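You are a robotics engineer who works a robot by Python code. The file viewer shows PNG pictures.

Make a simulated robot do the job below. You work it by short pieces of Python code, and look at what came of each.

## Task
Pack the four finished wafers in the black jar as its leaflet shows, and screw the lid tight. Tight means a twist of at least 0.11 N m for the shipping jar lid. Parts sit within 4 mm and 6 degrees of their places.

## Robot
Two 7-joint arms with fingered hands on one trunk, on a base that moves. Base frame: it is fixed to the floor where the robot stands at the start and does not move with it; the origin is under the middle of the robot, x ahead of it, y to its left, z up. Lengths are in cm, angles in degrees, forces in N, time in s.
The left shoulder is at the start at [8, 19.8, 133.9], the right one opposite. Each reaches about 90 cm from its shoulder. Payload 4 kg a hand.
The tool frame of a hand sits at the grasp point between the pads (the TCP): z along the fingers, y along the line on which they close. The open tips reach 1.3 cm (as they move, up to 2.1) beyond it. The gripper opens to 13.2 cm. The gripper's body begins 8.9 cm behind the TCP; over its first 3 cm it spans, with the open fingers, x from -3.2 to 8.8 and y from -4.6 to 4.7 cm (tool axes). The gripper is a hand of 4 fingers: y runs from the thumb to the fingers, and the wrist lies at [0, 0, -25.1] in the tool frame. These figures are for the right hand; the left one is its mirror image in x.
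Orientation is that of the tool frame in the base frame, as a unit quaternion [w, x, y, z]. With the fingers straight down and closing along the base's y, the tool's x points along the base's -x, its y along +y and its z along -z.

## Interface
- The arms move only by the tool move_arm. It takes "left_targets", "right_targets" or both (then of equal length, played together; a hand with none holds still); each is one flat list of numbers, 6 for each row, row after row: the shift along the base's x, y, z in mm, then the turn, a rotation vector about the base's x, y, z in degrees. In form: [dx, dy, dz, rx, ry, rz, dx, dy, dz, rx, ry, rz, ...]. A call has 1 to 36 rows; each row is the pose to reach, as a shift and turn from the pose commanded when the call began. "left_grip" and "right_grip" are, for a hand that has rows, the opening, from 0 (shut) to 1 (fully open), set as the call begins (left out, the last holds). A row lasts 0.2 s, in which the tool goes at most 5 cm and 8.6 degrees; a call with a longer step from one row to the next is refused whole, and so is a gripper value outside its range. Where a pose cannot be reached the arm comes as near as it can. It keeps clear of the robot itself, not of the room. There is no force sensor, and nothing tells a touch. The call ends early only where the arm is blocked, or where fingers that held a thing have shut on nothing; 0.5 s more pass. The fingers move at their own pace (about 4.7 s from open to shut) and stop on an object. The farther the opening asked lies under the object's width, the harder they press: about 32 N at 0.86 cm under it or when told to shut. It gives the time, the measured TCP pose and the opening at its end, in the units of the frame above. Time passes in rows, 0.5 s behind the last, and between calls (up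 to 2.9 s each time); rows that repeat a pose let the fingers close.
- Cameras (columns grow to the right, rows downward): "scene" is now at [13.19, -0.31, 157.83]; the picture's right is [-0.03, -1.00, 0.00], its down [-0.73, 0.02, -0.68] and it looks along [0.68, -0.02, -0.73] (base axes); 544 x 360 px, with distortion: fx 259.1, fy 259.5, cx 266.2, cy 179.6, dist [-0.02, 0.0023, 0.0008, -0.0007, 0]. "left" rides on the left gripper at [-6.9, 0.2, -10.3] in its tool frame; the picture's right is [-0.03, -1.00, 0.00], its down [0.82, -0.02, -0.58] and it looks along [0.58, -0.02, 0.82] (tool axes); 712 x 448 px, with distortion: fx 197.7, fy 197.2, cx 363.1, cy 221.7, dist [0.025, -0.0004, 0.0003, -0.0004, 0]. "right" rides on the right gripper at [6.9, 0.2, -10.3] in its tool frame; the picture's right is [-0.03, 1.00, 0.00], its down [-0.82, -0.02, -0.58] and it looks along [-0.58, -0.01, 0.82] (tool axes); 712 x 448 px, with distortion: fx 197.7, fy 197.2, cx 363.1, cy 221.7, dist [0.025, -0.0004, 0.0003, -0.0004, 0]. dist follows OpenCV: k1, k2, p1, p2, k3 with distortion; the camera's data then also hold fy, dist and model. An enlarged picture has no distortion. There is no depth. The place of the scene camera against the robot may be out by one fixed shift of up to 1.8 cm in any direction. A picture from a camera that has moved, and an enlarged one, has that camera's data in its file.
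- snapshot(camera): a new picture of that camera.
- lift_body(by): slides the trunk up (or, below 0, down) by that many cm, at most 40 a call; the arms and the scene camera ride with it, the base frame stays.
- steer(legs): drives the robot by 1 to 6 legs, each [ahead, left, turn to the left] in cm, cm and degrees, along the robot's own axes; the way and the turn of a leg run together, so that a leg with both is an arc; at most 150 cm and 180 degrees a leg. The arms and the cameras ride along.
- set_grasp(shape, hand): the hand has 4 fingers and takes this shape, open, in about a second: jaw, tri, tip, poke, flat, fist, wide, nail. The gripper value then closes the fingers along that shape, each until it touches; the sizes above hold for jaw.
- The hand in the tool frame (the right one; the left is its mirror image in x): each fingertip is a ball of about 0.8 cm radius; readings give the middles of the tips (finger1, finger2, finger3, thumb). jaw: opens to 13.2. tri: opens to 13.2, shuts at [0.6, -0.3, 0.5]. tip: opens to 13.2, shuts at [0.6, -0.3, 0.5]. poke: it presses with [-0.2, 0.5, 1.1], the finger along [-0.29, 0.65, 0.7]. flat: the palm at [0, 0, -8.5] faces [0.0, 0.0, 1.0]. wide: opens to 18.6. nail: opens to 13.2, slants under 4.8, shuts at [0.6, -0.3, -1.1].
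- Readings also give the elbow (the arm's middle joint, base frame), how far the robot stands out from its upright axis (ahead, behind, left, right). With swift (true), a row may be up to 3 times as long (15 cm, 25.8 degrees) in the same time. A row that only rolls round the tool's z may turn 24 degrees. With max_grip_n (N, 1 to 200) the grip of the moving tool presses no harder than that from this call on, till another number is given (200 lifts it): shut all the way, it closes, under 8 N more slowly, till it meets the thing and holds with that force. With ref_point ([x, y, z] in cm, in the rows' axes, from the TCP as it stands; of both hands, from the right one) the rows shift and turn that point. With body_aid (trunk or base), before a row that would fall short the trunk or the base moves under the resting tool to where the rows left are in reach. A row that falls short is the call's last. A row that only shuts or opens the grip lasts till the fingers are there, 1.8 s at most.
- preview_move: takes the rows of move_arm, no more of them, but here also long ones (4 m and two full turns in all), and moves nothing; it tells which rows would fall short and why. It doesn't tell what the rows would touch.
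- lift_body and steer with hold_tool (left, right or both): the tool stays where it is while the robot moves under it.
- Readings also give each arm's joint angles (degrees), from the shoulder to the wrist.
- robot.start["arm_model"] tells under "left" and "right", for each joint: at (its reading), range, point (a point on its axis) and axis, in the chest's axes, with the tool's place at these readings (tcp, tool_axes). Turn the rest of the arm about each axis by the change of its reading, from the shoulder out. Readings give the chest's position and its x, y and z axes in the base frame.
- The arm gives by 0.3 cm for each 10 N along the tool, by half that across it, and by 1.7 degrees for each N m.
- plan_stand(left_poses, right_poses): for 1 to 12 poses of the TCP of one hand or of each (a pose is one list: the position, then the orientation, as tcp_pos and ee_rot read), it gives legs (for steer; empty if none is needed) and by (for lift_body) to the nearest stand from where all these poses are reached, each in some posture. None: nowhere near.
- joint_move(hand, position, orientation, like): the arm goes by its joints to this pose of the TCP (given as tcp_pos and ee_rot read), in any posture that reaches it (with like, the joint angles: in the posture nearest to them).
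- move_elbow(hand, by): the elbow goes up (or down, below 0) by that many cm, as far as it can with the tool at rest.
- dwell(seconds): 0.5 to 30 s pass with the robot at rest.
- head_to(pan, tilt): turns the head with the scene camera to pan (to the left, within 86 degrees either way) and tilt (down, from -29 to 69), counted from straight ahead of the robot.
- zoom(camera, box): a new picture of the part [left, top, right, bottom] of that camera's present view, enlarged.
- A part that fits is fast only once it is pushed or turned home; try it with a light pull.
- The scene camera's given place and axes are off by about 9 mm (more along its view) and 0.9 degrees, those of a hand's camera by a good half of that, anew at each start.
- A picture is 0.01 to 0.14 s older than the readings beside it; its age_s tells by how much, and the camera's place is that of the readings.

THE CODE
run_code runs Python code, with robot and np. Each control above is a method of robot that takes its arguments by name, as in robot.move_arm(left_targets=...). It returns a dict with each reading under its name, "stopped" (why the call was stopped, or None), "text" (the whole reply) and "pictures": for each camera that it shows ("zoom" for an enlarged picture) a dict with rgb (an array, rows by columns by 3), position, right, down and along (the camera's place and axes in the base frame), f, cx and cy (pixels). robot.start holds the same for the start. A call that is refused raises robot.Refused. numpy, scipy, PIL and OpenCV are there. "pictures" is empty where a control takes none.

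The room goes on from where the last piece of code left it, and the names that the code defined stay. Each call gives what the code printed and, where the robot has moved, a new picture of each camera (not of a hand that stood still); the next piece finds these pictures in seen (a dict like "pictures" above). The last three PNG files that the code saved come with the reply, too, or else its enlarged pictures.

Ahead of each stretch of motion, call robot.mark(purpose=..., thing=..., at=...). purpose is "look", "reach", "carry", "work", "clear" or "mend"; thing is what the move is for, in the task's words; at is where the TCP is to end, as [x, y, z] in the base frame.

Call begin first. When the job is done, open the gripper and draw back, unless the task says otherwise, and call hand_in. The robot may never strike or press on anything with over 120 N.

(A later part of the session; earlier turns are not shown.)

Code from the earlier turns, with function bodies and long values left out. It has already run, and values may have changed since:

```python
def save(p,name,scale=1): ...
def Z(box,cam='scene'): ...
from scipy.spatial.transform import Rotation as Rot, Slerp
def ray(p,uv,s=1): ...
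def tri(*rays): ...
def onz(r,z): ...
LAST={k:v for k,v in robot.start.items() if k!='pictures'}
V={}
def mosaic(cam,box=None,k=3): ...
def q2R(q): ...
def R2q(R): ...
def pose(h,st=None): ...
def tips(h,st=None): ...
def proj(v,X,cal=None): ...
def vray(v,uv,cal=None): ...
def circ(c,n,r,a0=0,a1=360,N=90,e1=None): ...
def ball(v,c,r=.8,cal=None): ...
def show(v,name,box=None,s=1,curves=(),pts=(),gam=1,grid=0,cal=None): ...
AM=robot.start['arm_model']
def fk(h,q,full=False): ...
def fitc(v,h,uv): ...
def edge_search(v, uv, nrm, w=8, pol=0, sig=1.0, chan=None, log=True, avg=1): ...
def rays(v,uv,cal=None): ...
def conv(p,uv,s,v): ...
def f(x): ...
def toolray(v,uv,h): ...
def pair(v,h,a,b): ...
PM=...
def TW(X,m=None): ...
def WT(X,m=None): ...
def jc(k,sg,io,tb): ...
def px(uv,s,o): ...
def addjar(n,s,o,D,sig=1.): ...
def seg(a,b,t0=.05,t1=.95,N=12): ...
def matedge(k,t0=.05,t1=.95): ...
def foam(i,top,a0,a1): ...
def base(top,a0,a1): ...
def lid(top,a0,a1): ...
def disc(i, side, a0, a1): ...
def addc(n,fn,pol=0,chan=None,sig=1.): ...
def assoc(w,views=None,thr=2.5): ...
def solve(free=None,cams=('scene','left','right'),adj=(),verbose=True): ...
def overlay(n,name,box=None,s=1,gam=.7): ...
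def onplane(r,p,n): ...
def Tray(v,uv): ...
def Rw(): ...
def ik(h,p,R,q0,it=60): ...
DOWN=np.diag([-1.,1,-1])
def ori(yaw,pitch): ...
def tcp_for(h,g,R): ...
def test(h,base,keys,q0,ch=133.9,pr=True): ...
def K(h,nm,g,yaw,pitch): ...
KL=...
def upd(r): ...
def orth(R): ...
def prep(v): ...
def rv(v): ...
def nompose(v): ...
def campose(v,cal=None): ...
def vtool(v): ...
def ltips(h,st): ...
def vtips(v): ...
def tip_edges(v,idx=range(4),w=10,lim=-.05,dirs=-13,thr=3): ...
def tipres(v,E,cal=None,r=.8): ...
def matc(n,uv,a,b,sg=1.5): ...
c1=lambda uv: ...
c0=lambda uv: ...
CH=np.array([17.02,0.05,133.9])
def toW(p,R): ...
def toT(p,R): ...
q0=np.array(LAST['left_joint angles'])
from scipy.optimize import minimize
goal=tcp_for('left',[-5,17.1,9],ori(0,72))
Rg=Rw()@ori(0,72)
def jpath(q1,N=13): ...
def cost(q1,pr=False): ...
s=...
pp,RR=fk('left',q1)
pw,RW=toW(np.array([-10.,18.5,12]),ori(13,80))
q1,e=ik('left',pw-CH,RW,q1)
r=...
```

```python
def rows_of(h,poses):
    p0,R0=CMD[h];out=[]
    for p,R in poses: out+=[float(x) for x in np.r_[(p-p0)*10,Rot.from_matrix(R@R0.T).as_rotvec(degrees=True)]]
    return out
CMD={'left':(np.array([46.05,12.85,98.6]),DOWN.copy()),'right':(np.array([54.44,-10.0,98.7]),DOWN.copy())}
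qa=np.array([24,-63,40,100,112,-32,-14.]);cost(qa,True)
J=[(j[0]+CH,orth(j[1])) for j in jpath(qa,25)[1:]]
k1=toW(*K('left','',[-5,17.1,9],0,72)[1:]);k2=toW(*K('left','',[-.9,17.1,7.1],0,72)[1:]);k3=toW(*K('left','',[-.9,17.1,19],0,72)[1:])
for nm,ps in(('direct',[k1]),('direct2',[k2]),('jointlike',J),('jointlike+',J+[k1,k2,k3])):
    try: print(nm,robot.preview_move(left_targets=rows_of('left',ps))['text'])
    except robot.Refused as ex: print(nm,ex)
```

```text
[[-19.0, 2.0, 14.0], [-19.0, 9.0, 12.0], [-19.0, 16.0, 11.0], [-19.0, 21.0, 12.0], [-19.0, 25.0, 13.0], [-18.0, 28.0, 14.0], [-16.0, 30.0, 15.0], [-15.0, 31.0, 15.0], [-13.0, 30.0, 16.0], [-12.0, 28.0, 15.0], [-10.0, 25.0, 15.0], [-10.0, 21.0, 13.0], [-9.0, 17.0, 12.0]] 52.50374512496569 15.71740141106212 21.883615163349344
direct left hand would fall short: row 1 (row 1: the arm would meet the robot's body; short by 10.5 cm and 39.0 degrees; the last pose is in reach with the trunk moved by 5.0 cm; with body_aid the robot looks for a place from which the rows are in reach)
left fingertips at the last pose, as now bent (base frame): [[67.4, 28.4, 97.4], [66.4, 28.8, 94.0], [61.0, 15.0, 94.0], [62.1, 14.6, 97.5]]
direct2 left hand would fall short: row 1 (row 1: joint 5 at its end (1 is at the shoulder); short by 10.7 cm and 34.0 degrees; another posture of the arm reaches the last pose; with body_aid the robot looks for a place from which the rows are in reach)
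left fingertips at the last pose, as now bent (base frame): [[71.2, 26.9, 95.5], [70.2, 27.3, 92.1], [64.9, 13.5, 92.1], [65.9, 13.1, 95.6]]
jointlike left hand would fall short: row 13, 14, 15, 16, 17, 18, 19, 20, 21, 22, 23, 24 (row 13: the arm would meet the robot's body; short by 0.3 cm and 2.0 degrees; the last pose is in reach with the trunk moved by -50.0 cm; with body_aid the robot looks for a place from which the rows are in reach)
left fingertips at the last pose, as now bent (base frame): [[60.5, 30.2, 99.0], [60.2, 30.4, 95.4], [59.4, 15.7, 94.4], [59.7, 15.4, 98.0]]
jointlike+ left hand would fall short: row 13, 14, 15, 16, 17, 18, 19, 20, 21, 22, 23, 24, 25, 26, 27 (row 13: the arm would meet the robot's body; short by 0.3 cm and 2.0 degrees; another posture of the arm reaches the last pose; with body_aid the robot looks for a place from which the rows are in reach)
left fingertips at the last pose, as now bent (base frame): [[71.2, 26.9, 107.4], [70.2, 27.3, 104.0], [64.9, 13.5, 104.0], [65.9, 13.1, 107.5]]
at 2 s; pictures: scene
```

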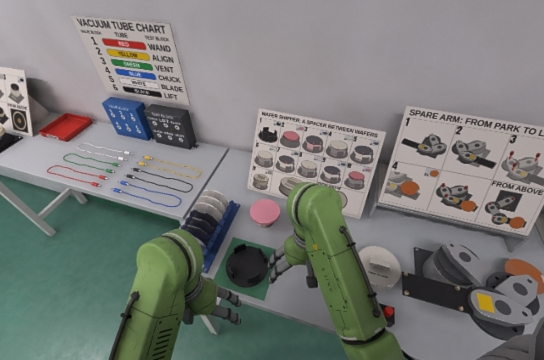

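```python
pw,RW=toW(*K('left','',[-.9,17.1,14.5],0,65)[1:])
qe,e=ik('left',pw-CH,RW,[22,-55,85,70,70,-60,42]);print(qe,e)
HP=np.array([[sx*1.8,sy*y,z] for sx in(-1,1) for sy in(-1,1) for y,z in((7.4,.5),(5.8,-5),(3.4,-10))])
def bez(x,N=21):
    a,b=x[:7],x[7:];t=np.linspace(0,1,N)[:,None];return (1-t)**3*q0+3*(1-t)**2*t*a+3*(1-t)*t*t*b+t**3*qe
def cost2(x,pr=False):
    Q=bez(x);J=[fk('left',q,True) for q in Q];Pp=WT(np.array([j[0] for j in J])+CH)
    L=np.sum(np.diff(Pp,axis=0)**2)*20;A=np.sum([(Rot.from_matrix(a[1]@b[1].T).magnitude()*57.3)**2 for a,b in zip(J,J[1:])])*20
    H=WT(np.vstack([j[0]+CH+HP@j[1].T for j in J]));cl=np.linalg.norm(np.maximum(0,np.maximum([-5,11,0]-H,H-[21,23.2,11.4])),axis=1)
    wd=np.array([np.hypot(j[2][5][0]-7.9,j[2][5][1]-19.74) for j in J])
    if pr: print(Q.round(0)[::2],Pp.round(0).tolist(),L**.5,A**.5,cl.min(),wd.min())
    return L**.5+.3*A**.5+5*np.sum(np.maximum(0,3-cl)**2)+2*np.sum(np.maximum(0,22.2-wd)**2)+.01*np.sum(np.diff(Q[:,4])**2)+.1*np.sum(np.maximum(0,Q[:,4]-150)**2)
lo,hi=np.array(AM['left']['range']).T
s=minimize(cost2,np.r_[q0+(qe-q0)/3,q0+(qe-q0)*2/3],method='SLSQP',bounds=[(-40,40),(-65,0),(55,94),(20,140),(0,200),(-164,164),(-220,170)]*2,options=dict(maxiter=150));xb=s.x;cost2(xb,True)
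def resample(poses,start,ds=4.,da=8.):
    # poses: dense list; returns rows no longer than ds cm / da deg, evenly spread
    Pl=[start]+list(poses);c=[0]
    for a,b in zip(Pl,Pl[1:]): c.append(c[-1]+max(np.linalg.norm(b[0]-a[0])/ds,Rot.from_matrix(b[1]@a[1].T).magnitude()*57.296/da,1e-6))
    n=max(1,int(np.ceil(c[-1]-1e-4)));t=np.linspace(0,c[-1],n+1)[1:];sl=Slerp(c,Rot.from_matrix([a[1] for a in Pl]));Pp=np.array([a[0] for a in Pl])
    return [(np.array([np.interp(x,c,Pp[:,i]) for i in range(3)]),sl(min(x,c[-1])).as_matrix()) for x in t]
PL=resample([(fk('left',q)[0]+CH,orth(fk('left',q)[1])) for q in bez(xb,60)[1:-1]]+[(pw,RW)],CMD['left'],3.5,7)
print(len(PL))
rest=[toW(*k[1:]) for k in[K('left','w1',[-.9,17.1,7.1],0,70),K('left','up',[-1,17,17],0,70),K('left','mid',[-2,8,15],-45,35),K('left','over',[0,-.7,9],-90,-10),K('left','place',[0,-.7,1.7],-90,-4),K('left','out',[0,-.7,9],-90,0),K('left','pre s',[8,17,16],0,45),K('left','s3',[15.8,17,7.1],0,45),K('left','s up',[15.8,17,19],0,45),K('left','s over',[.7,0,9],0,-10),K('left','s place',[.7,0,2],0,-8)]]
print(robot.preview_move(left_targets=rows_of('left',PL+rest))['text'])
```

```text
[ 21.483 -65.779  81.904  80.755  67.206 -61.118  48.407] 0.0002493653922801385
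[[ -18.  -66.   86.   99.  106.  164. -146.]
 [ -24.  -66.   85.   99.  115.  138. -127.]
 [ -28.  -66.   84.   96.  119.  116. -109.]
 [ -30.  -66.   83.   91.  118.   97.  -92.]
 [ -30.  -65.   82.   84.  115.   79.  -76.]
 [ -27.  -65.   81.   77.  108.   61.  -59.]
 [ -23.  -65.   80.   72.  100.   43.  -42.]
 [ -16.  -65.   80.   68.   91.   23.  -23.]
 [  -6.  -65.   80.   68.   82.   -1.   -2.]
 [   6.  -66.   80.   72.   74.  -28.   22.]
 [  21.  -66.   82.   81.   67.  -61.   48.]] [[-19.0, 2.0, 14.0], [-17.0, 4.0, 14.0], [-14.0, 5.0, 14.0], [-12.0, 6.0, 15.0], [-9.0, 7.0, 15.0], [-7.0, 8.0, 15.0], [-5.0, 9.0, 15.0], [-4.0, 10.0, 14.0], [-2.0, 11.0, 14.0], [-1.0, 12.0, 14.0], [0.0, 13.0, 14.0], [1.0, 14.0, 14.0], [2.0, 14.0, 14.0], [3.0, 14.0, 15.0], [4.0, 14.0, 15.0], [4.0, 13.0, 15.0], [5.0, 13.0, 15.0], [5.0, 13.0, 15.0], [4.0, 13.0, 16.0], [2.0, 15.0, 16.0], [-1.0, 17.0, 16.0]] 38.3883116798257 124.8457884393517 2.9522386065300505 22.0308409930743
18
left hand would fall short: row 15 (row 15: joint 5 at its end (1 is at the shoulder); short by 0.2 cm and 7.0 degrees; another posture of the arm reaches the last pose; with body_aid the robot looks for a place from which the rows are in reach)
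left fingertips at the last pose, as now bent (base frame): [[68.9, 9.5, 86.5], [65.5, 10.8, 87.0], [60.2, -3.0, 87.0], [63.6, -4.3, 86.5]]
at 2 s; pictures: scene
```

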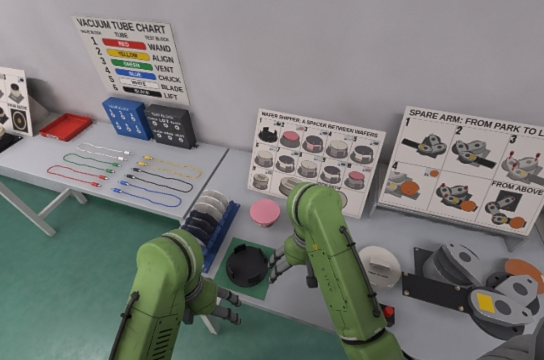

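```python
def line(a,b,N=20):
    w=Rot.from_matrix(b[1]@a[1].T).as_rotvec(degrees=True);return [(a[0]+(b[0]-a[0])*t,rv(w*t)@a[1]) for t in np.linspace(0,1,N+1)[1:]]
def report(h):
    p,R=pose(h);pc,Rc=CMD[h]
    print(h,'t',LAST['time_s'],'tcpT',WT(p).round(2),'err',(Rw().T@(p-pc)).round(2),(Rw().T@Rot.from_matrix(R@Rc.T).as_rotvec(degrees=True)).round(2),'w',LAST[h+'_gripper_width'],'q',LAST[h+'_joint angles'],'chest',LAST['chest position'],'\n   tips',LAST[h+'_fingertips'])
def go(left=None,right=None,check=True,**kw):
    Pd={h:list(p) for h,p in(('left',left),('right',right)) if p};n=max(len(p) for p in Pd.values())
    for h in Pd: Pd[h]+=[Pd[h][-1]]*(n-len(Pd[h]))
    a={h+'_targets':rows_of(h,p) for h,p in Pd.items()}
    if check:
        t=robot.preview_move(**a)['text']
        if 'fall short' in t: print(t);raise RuntimeError('preview falls short; nothing moved')
    r=upd(robot.move_arm(**a,**kw))
    for h in Pd: CMD[h]=Pd[h][-1];report(h)
    extra=[l for l in r['text'].split('\n') if l.split(':')[0] not in robot.start]
    if extra: print(extra)
    if r['stopped']: print('STOPPED',r['stopped']);raise RuntimeError('stopped')
    return r
def GW(h,g,yaw,pitch): R=ori(yaw,pitch);return toW(tcp_for(h,g,R),R)
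def mark(purpose,thing,P): robot.mark(purpose=purpose,thing=thing,at=[round(float(x),1) for x in P[0]])
PL1=[(p+[0,0,1.5*min(1,(i+1)/6)],R) for i,(p,R) in enumerate(PL[:11])]
qi=q0
for p,R in PL1: qi,e=ik('left',p-CH,R,qi)
preL=GW('left',[-1.5,17.1,14],0,65);qe,e=ik('left',preL[0]-CH,preL[1],qe)
print(qi,qe,e)
for t in np.linspace(0,1,6):
    pp,RR=fk('left',qi+(qe-qi)*t);H=WT(pp+CH+HP@RR.T);print(WT(pp+CH).round(1),H[:,2].min().round(1),H[:,1].min().round(1))
preR=GW('right',[PM['f1u']-.5,PM['f1v'],9.],0,0)
mark('reach','bottom foam pad',preR)
go(left=PL1,right=line(CMD['right'],preR,11),right_grip=.865,left_grip=.88);
```

```text
[-23.571 -29.128  20.075 116.949 115.56   58.636 -72.788] [ 22.489 -66.     80.579  81.658  68.331 -61.573  47.126] 0.0005422315196141788
[ 2.  13.8 15.9] 12.2 5.4
[ 2.8 17.7 23.9] 20.7 9.1
[ 3.3 17.8 28.6] 24.2 10.2
[ 3.9 16.5 28.4] 24.3 9.2
[ 3.1 16.  23.4] 20.4 8.5
[-1.2 17.1 15.8] 14.0 9.7
left t 5.5 tcpT [ 1.6  13.96 15.78] err [-0.39  0.13 -0.09] [-0.24 -0.17 -0.19] w 11.58 q [-23.4, -35.1, 29.4, 112.2, 115.2, 57.1, -70.9] chest [17.08, 0.03, 133.54] 
   tips [[-1.75, 6.55, 0.52], [1.8, 6.58, 0.52], [1.74, -6.6, 0.62], [-1.78, -6.59, 0.54]]
right t 5.5 tcpT [15.16  0.11  9.45] err [-0.1   0.09 -0.05] [-0.13  0.09  0.18] w 11.28 q [-19.6, 26.2, 43.2, 34.5, 132.5, 130.7, 83.0] chest [17.08, 0.03, 133.54] 
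   tips [[1.84, 6.44, 0.62], [-1.72, 6.42, 0.64], [-1.75, -6.49, 0.52], [1.75, -6.51, 0.49]]
["left joints allow a turn about the tool's z of: [120.0, -240.0]", "right joints allow a turn about the tool's z of: [100.0, -260.0]"]
at 6 s; pictures: scene, right, left
```

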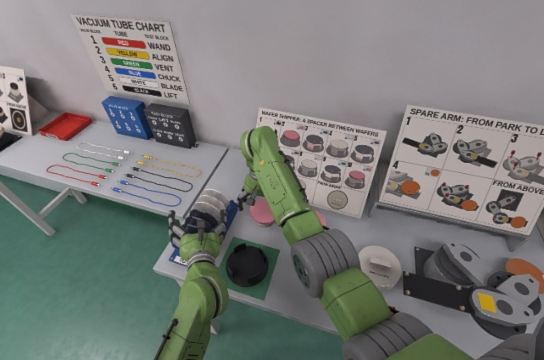

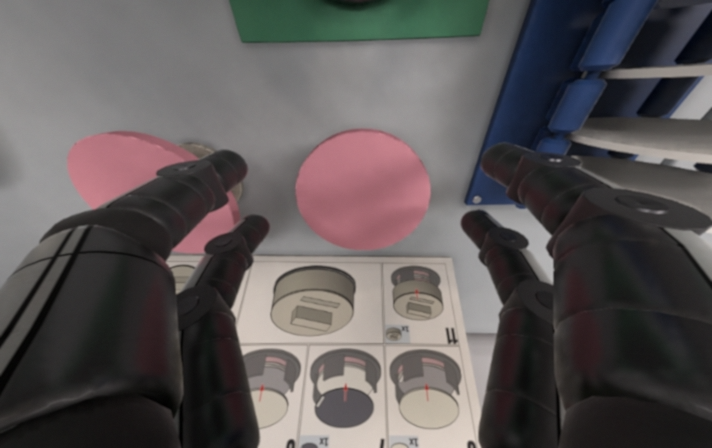

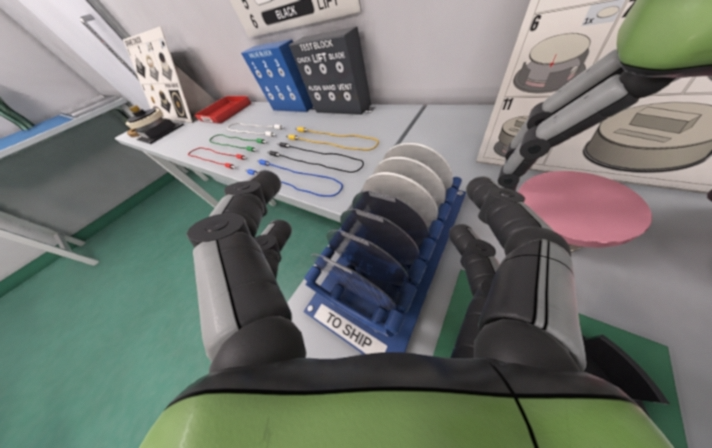

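```python
V['l2']=mosaic('left',[200,100,680,400],3)
V['r2']=mosaic('right',[150,0,712,300],3)
qi=np.array(LAST['left_joint angles'])
preL=GW('left',[-1.0,17.1,14],0,64);qe,e=ik('left',preL[0]-CH,preL[1],[20,-58,88,68,66,-60,47]);print(qe,e)
for t in np.linspace(0,1,6):
    pp,RR=fk('left',qi+(qe-qi)*t);H=WT(pp+CH+HP@RR.T);print(WT(pp+CH).round(1),H[:,2].min().round(1),H[:,1].min().round(1))
mark('reach','first wafer',preL)
r=upd(robot.joint_move(hand='left',position=[float(x) for x in preL[0]],orientation=[float(x) for x in R2q(preL[1])],like=[float(x) for x in qe]));CMD['left']=preL;report('left');report('right');print(r['stopped'])
V['l3']=mosaic('left',[200,100,680,400],3)
show(V['l2'],'a.png',gam=.7,grid=50);show(V['r2'],'b.png',gam=.7,grid=50);show(V['l3'],'c.png',gam=.7,grid=50);
```

```text
[ 21.285 -65.704  82.132  80.204  66.248 -61.388  49.062] 0.00039225222236235883
[ 1.7 13.9 16.2] 12.6 5.5
[ 2.9 17.4 24.3] 21.2 8.8
[ 3.7 17.3 29. ] 24.7 9.7
[ 4.4 16.  28.6] 24.7 8.6
[ 3.7 15.6 23.6] 20.6 8.1
[-0.7 17.1 15.8] 14.0 9.7
Traceback (most recent call last):
  File "code25", line 9, in <module>
    r=upd(robot.joint_move(hand='left',position=[float(x) for x in preL[0]],orientation=[float(x) for x in R2q(preL[1])],like=[float(x) for x in qe]));CMD['left']=preL;report('left');report('right');print(r['stopped'])
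          ~~~~~~~~~~~~~~~~^^^^^^^^^^^^^^^^^^^^^^^^^^^^^^^^^^^^^^^^^^^^^^^^^^^^^^^^^^^^^^^^^^^^^^^^^^^^^^^^^^^^^^^^^^^^^^^^^^^^^^^^^^^^^^^^^^^^^^^^^^^
Refused: it found no way there; nothing moved
at 6 s; pictures: scene, 125_zoom.png, 126_zoom.png, 127_zoom.png
```

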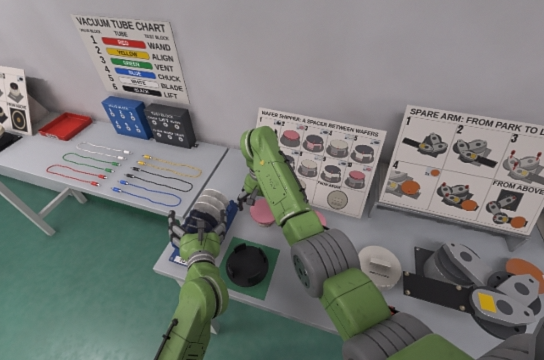

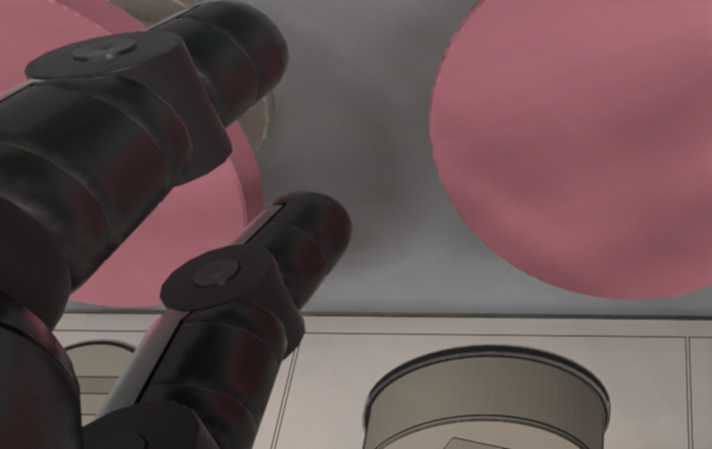

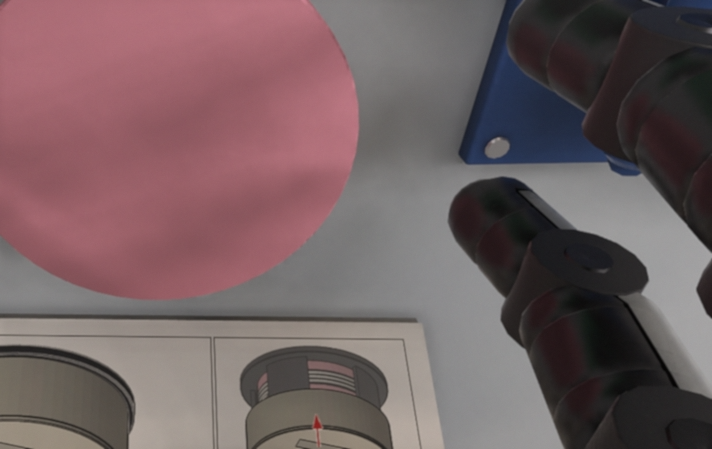

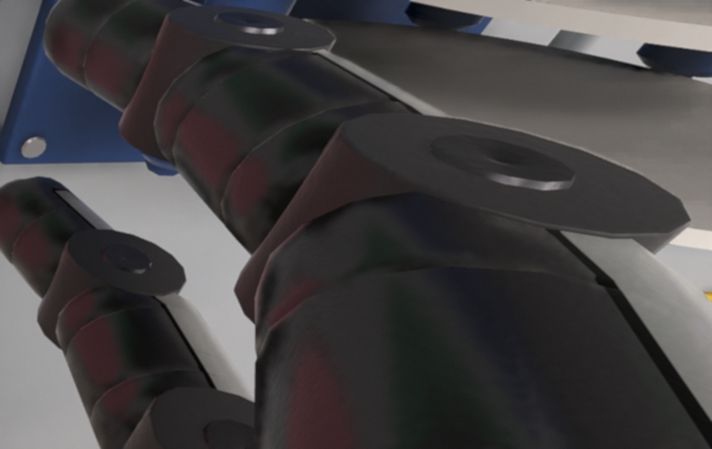

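```python
CH=np.array([17.05,0.04,133.6])
def aligned(q_start,Pt,yawoff=0,pitchoff=0):
    # tool pose at TCP Pt with the hand in line with the forearm (min-norm tracking), no roll
    R=CMD['left'][1];
    for _ in range(25):
        q=q_start
        for p_,R_ in line(CMD['left'],(Pt,R),5): q,e=ik('left',p_-CH,R_,q)
        ax=fk('left',q,True)[3];z=-ax[4]*.3+.7*R[:,2];z/=np.linalg.norm(z)
        yw,pt=np.degrees(np.arctan2(z[1],z[0])),np.degrees(np.arccos(-z[2]));R=ori(yw,pt)
    return yw,pt,q
Pt=TW([3.5,15.5,16.5]);yw,pt,qs=aligned(qi,Pt);print(yw,pt,qs)
def spl(keys,N=60):
    # smooth curve through poses
    from scipy.interpolate import CubicSpline
    R0=keys[len(keys)//2][1];Y=np.array([np.r_[p,Rot.from_matrix(R@R0.T).as_rotvec(degrees=True)] for p,R in keys]);c=np.r_[0,np.cumsum(np.linalg.norm(np.diff(Y,axis=0)*[1,1,1,.4,.4,.4],axis=1))]
    cs=CubicSpline(c,Y,bc_type='natural');return [(y[:3],rv(y[3:])@R0) for y in cs(np.linspace(0,c[-1],N+1)[1:])]
cand={}
for dp in(-6,-3,-1.5,0,1.5,3,6):
    Pp=resample(spl([CMD['left'],(Pt,ori(yw,pt+dp)),preL]),CMD['left'],3,6);cand[dp]=Pp
    print(dp,len(Pp),robot.preview_move(left_targets=rows_of('left',Pp+rest[:2]))['text'].split('\n')[0])
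```

```text
-3.1067552206662903 92.20905694028635 [ -3.104 -36.708  27.082 101.808 144.134   0.014 -54.141]
-6 10 left hand would fall short: row 6 (row 6: joint 2 at its end (1 is at the shoulder); short by 0.7 cm and 4.0 degrees; another posture of the arm reaches the last pose; with body_aid the robot looks for a place from which the rows are in reach)
-3 10 every row is in reach
-1.5 11 left hand would fall short: row 7 (row 7: the arm would meet the robot's body; short by 0.6 cm and 4.0 degrees; another posture of the arm reaches the last pose; with body_aid the robot looks for a place from which the rows are in reach)
0 11 left hand would fall short: row 7 (row 7: the arm would meet the robot's body; short by 0.7 cm and 5.0 degrees; another posture of the arm reaches the last pose; with body_aid the robot looks for a place from which the rows are in reach)
1.5 11 left hand would fall short: row 7 (row 7: the arm would meet the robot's body; short by 0.6 cm and 4.0 degrees; another posture of the arm reaches the last pose; with body_aid the robot looks for a place from which the rows are in reach)
3 12 every row is in reach
6 13 left hand would fall short: row 6, 8, 9, 10, 11, 12, 13, 14, 15 (row 6: the arm can't take that pose from this posture; short by 0.3 cm and 4.0 degrees; another posture of the arm reaches the last pose; with body_aid the robot looks for a place from which the rows are in reach)
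at 6 s; pictures: scene
```

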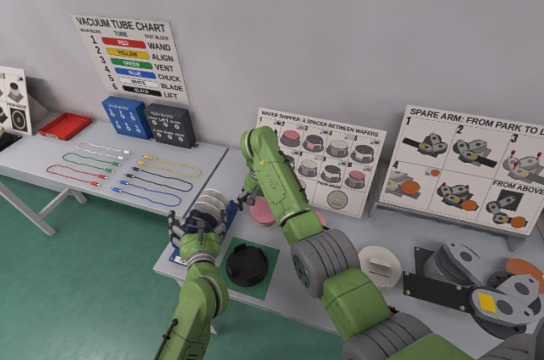

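```python
done=False
for g,pt_ in(([1,17.1,14.5],58),([3,17.5,15],55),([5,18,16],55),([5,20,18],60)):
    preL=GW('left',g,0,pt_);qe,e=ik('left',preL[0]-CH,preL[1],[12,-45,75,75,60,-65,55])
    H=np.vstack([WT(fk('left',qi+(qe-qi)*t)[0]+CH+HP@fk('left',qi+(qe-qi)*t)[1].T) for t in np.linspace(0,1,8)]);print(g,pt_,qe,round(e,2),H.min(0),H.max(0))
    mark('reach','first wafer',preL)
    try:
        r=upd(robot.joint_move(hand='left',position=[float(x) for x in preL[0]],orientation=[float(x) for x in R2q(preL[1])],like=[float(x) for x in qe]));done=True;break
    except robot.Refused as ex: print(ex)
if done:
    CMD['left']=preL;report('left');report('right');print(r['stopped'])
    V['l3']=mosaic('left',[200,100,680,400],3);show(V['l3'],'c.png',gam=.7,grid=50)
show(V['l2'],'a.png',gam=.7,grid=50);show(V['r2'],'b.png',gam=.7,grid=50);
```

```text
[1, 17.1, 14.5] 58 [ 16.24  -56.797  79.823  81.644  55.883 -69.042  65.759] 0.01 [-8.498  4.812 12.266] [ 9.063 24.499 35.053]
it found no way there; nothing moved
[3, 17.5, 15] 55 [ 13.475 -51.635  82.605  76.136  51.965 -72.472  72.144] 0.0 [-8.498  3.564 12.266] [10.454 24.9   35.981]
it found no way there; nothing moved
[5, 18, 16] 55 [ 12.131 -46.839  83.507  72.028  50.822 -73.333  74.609] 0.0 [-8.498  3.277 12.266] [11.901 25.4   36.482]
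it found no way there; nothing moved
[5, 20, 18] 60 [ 16.604 -45.71   82.122  73.239  57.078 -72.363  69.229] 0.01 [-8.498  5.489 12.266] [11.486 27.398 36.962]
it found no way there; nothing moved
at 6 s; pictures: scene, a.png, b.png
```

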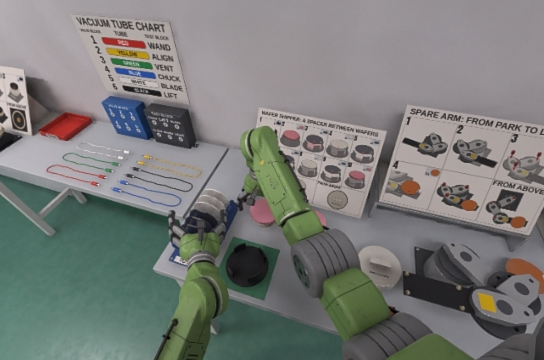

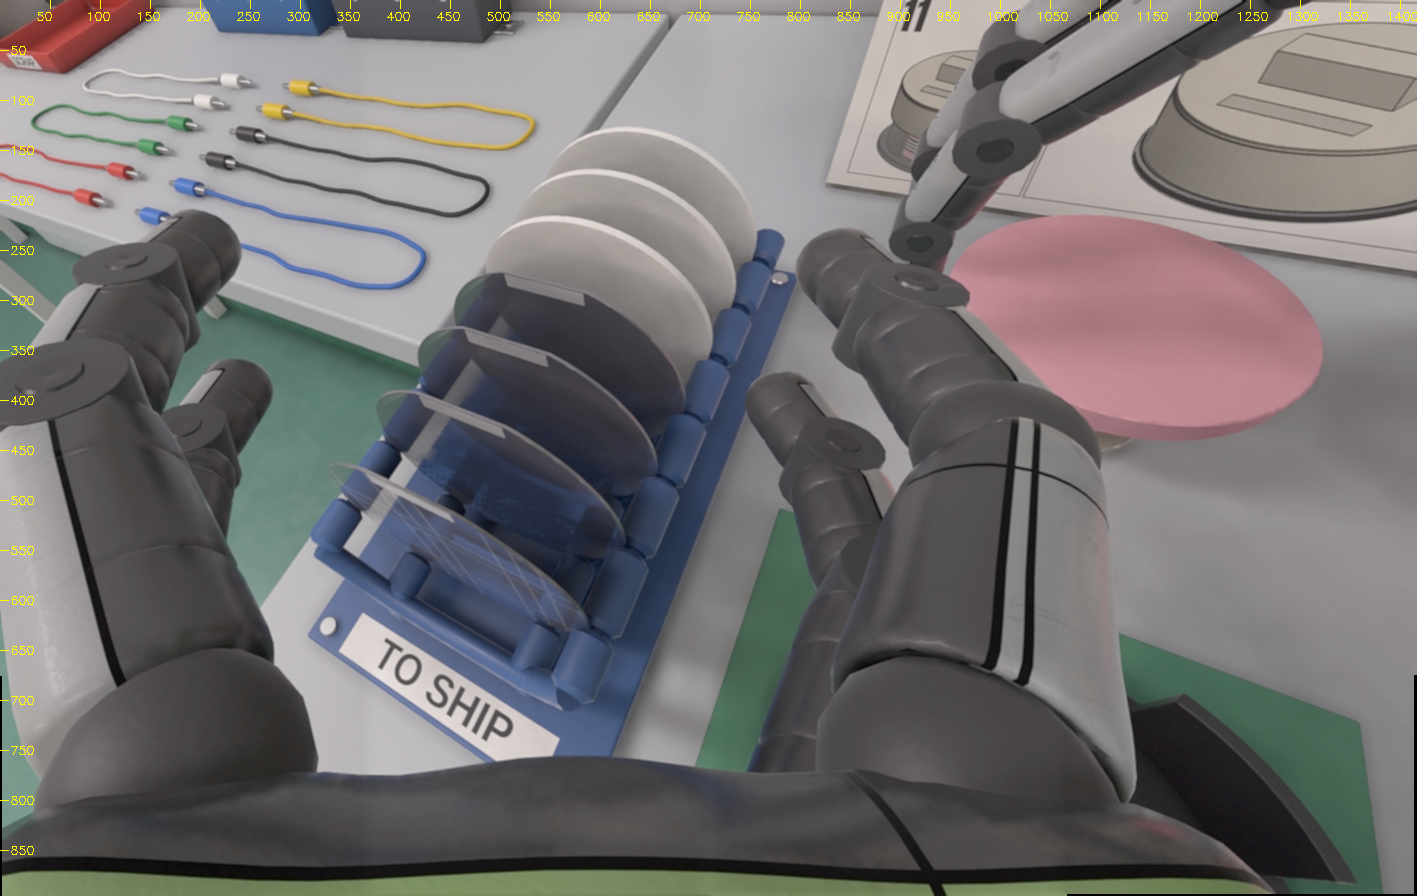

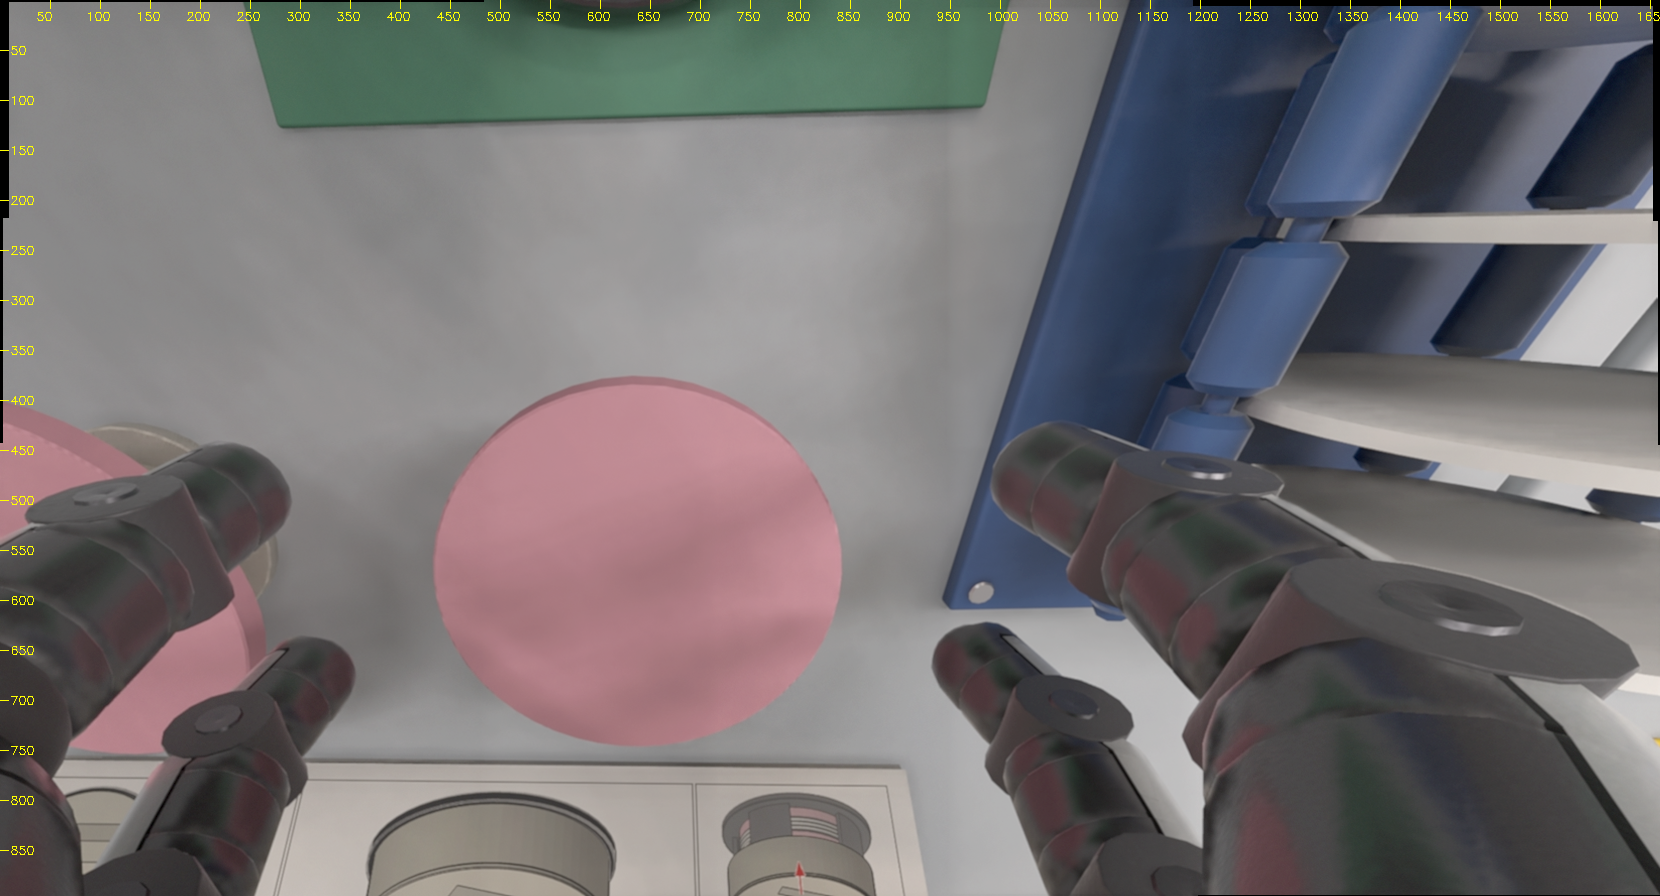

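```python
preL=GW('left',[-.5,17.1,13.5],0,62)
rest2=[GW('left',*a) for a in[([-.9,17.1,7.1],0,65),([-1,17,17],0,65),([-2,8,15],-45,35),([0,-.7,9],-90,-6),([0,-.7,1.7],-90,-4),([0,-.7,9],-90,0),([8,17,16],0,45),([15.8,17,7.1],0,45),([15.8,17,19],0,45),([.7,0,9],0,-10),([.7,0,2],0,-8),([.7,0,9],0,0),([7.5,17,14],0,65),([7.5,17,7],0,65)]]
cand={}
for u_ in(3.5,6):
    Pt=TW([u_,15.5,16.5]);yw,pt,qs=aligned(qi,Pt);print(u_,yw,pt,qs)
    for dp in(-4,-2,0,2,4,6):
        Pp=resample(spl([CMD['left'],(Pt+Rw()@[-.2,-.5,0],ori(yw+14,pt+dp-1)),(Pt+Rw()@[-.7,.5,0],ori(yw-8,pt+dp-3)),preL]),CMD['left'],3,6);cand[u_,dp]=Pp
        print(dp,len(Pp),robot.preview_move(left_targets=rows_of('left',Pp+rest2))['text'].split('\n')[0][:150])
```

```text
3.5 -3.1067552206662903 92.20905694028635 [ -3.104 -36.708  27.082 101.808 144.134   0.014 -54.141]
-4 12 left hand would fall short: row 8, 16, 17, 18, 22, 23, 24 (row 8: the arm would meet the robot's body; short by 0.4 cm and 5.0 degrees; another postur
-2 13 left hand would fall short: row 17, 18, 19, 23, 24, 25 (row 17: the arm would meet the other arm; short by 1.0 cm and 5.0 degrees; another posture of 
0 13 left hand would fall short: row 17, 18, 19, 23, 24, 25 (row 17: the arm would meet the other arm; short by 1.0 cm and 5.0 degrees; another posture of 
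2 14 left hand would fall short: row 18, 19, 20, 24, 25, 26 (row 18: the arm would meet the other arm; short by 1.2 cm and 6.0 degrees; another posture of 
4 15 left hand would fall short: row 8, 10, 11, 12, 13, 14, 15, 16, 17, 18, 19, 20, 21, 22, 23, 24, 25, 26, 27, 28, 29 (row 8: the arm can't take that pose
6 15 left hand would fall short: row 8, 10, 11, 12, 13, 14, 15, 16, 17, 18, 19, 20, 21, 22, 23, 24, 25, 26, 27, 28, 29 (row 8: the arm can't take that pose
6 -4.01385890930483 93.26767777629416 [ -4.011 -29.988  22.775 100.461 142.373   0.022 -52.383]
-4 13 left hand would fall short: row 9, 17, 18, 19, 23, 24, 25 (row 9: the arm would meet the robot's body; short by 0.8 cm and 6.0 degrees; another postur
-2 13 left hand would fall short: row 17, 18, 19, 23, 24, 25 (row 17: the arm would meet the other arm; short by 1.0 cm and 5.0 degrees; another posture of 
0 14 left hand would fall short: row 18, 19, 20, 24, 25, 26 (row 18: the arm would meet the other arm; short by 1.2 cm and 6.0 degrees; another posture of 
2 14 left hand would fall short: row 18, 19, 20, 24, 25, 26 (row 18: the arm would meet the other arm; short by 1.2 cm and 6.0 degrees; another posture of 
4 15 left hand would fall short: row 8, 10, 11, 12, 13, 14, 15, 16, 17, 18, 19, 20, 21, 22, 23, 24, 25, 26, 27, 28, 29 (row 8: the arm can't take that pose
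6 16 left hand would fall short: row 11, 12, 13, 14, 15, 16, 17, 18, 19, 20, 21, 22, 23, 24, 25, 26, 27, 28, 29, 30 (row 11: the arm would meet the robot's
at 6 s; pictures: scene
```

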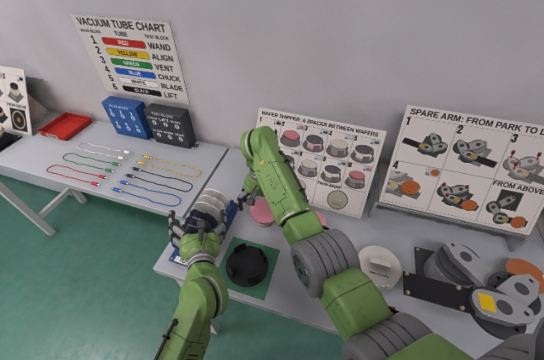

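```python
Pp=cand[3.5,0];H=np.vstack([WT(p+HP@R.T) for p,R in Pp]);print(H.min(0),H.max(0))
mark('reach','first wafer',preL)
go(left=Pp);report('right')
V['l3']=mosaic('left',[200,100,680,400],3);show(V['l3'],'c.png',gam=.7,grid=50);
```

```text
[-9.771  5.585 12.751] [ 7.757 24.5   21.608]
left t 9.4 tcpT [-0.4  17.07 15.15] err [-0.3  -0.03 -0.17] [-0.23  0.01 -0.08] w 11.58 q [20.1, -41.8, 48.7, 104.1, 61.5, -74.4, 67.4] chest [17.02, 0.08, 133.31] 
   tips [[-1.75, 6.55, 0.52], [1.8, 6.58, 0.52], [1.88, -6.55, 0.48], [-1.78, -6.59, 0.54]]
["left joints allow a turn about the tool's z of: [240.0, -10.0]"]
right t 9.4 tcpT [15.16  0.12  9.46] err [-0.1   0.1  -0.04] [-0.13  0.09  0.18] w 11.28 q [-19.6, 26.2, 43.5, 34.4, 132.2, 131.1, 82.8] chest [17.02, 0.08, 133.31] 
   tips [[1.84, 6.44, 0.62], [-1.72, 6.42, 0.64], [-1.75, -6.49, 0.52], [1.75, -6.51, 0.49]]
at 9 s; pictures: scene, left, c.png
```

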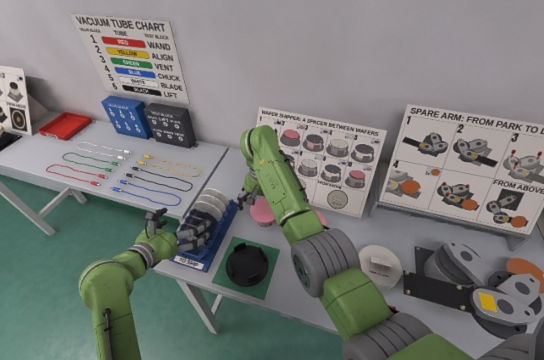

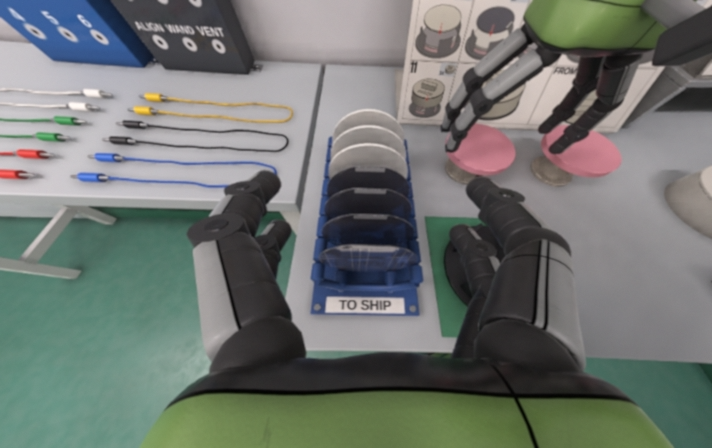

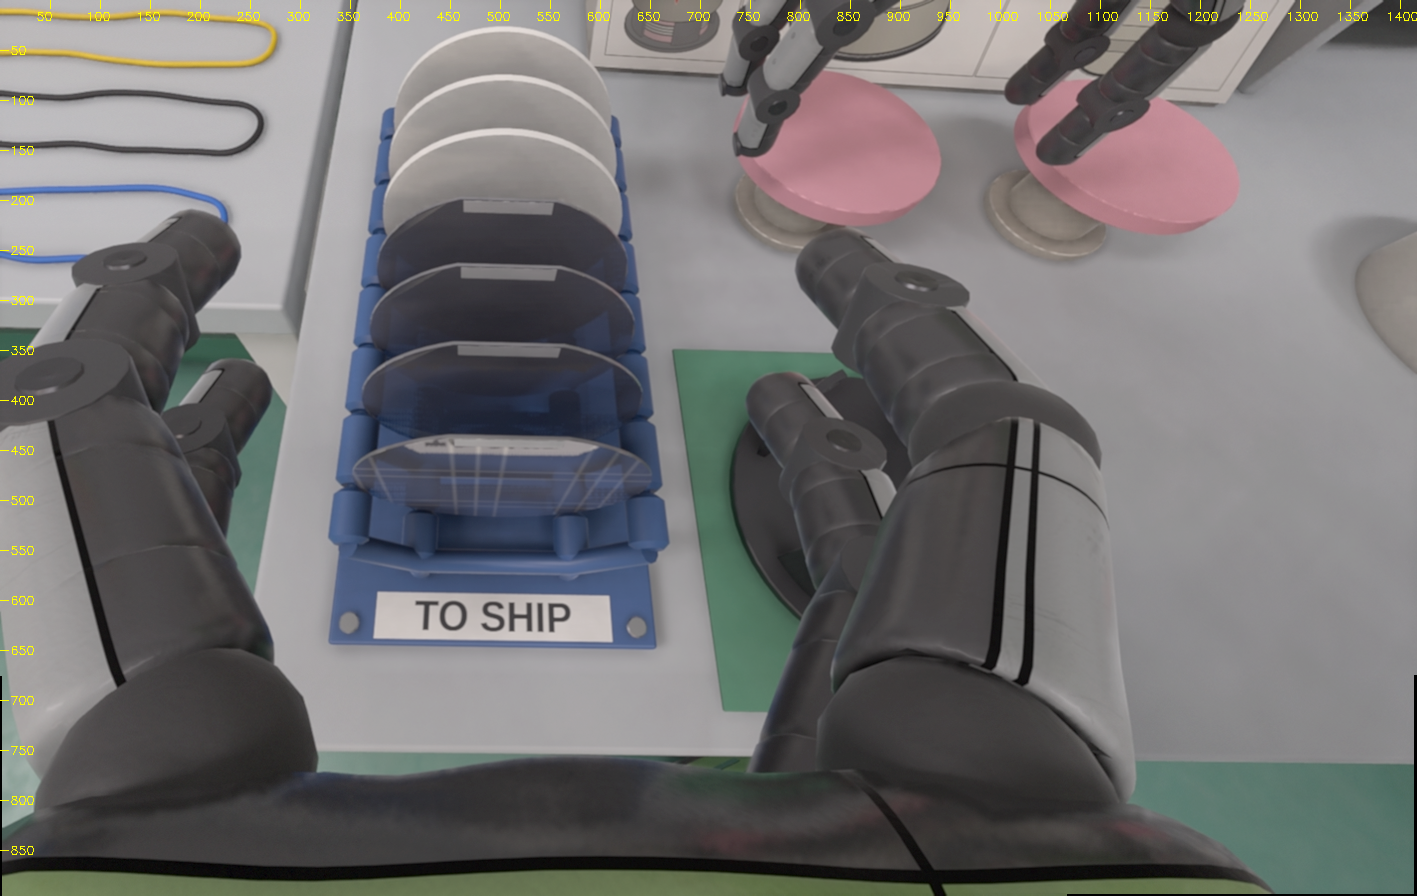

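```python
V['l3']=mosaic('left',[225,95,640,350],5)
k3=V['l3']['f']
show(V['l3'],'c.png',[350,0,1150,1280],1,gam=.7,grid=50);print(V['l3']['rgb'].shape)
show(V['l2'],'a.png',[290,110,820,760],2,gam=.7,grid=50)
show(V['r2'],'b.png',[930,0,1660,640],2,gam=.7,grid=50);
```

```text
(1276, 2046, 3)
at 9 s; pictures: c.png, a.png, b.png
```

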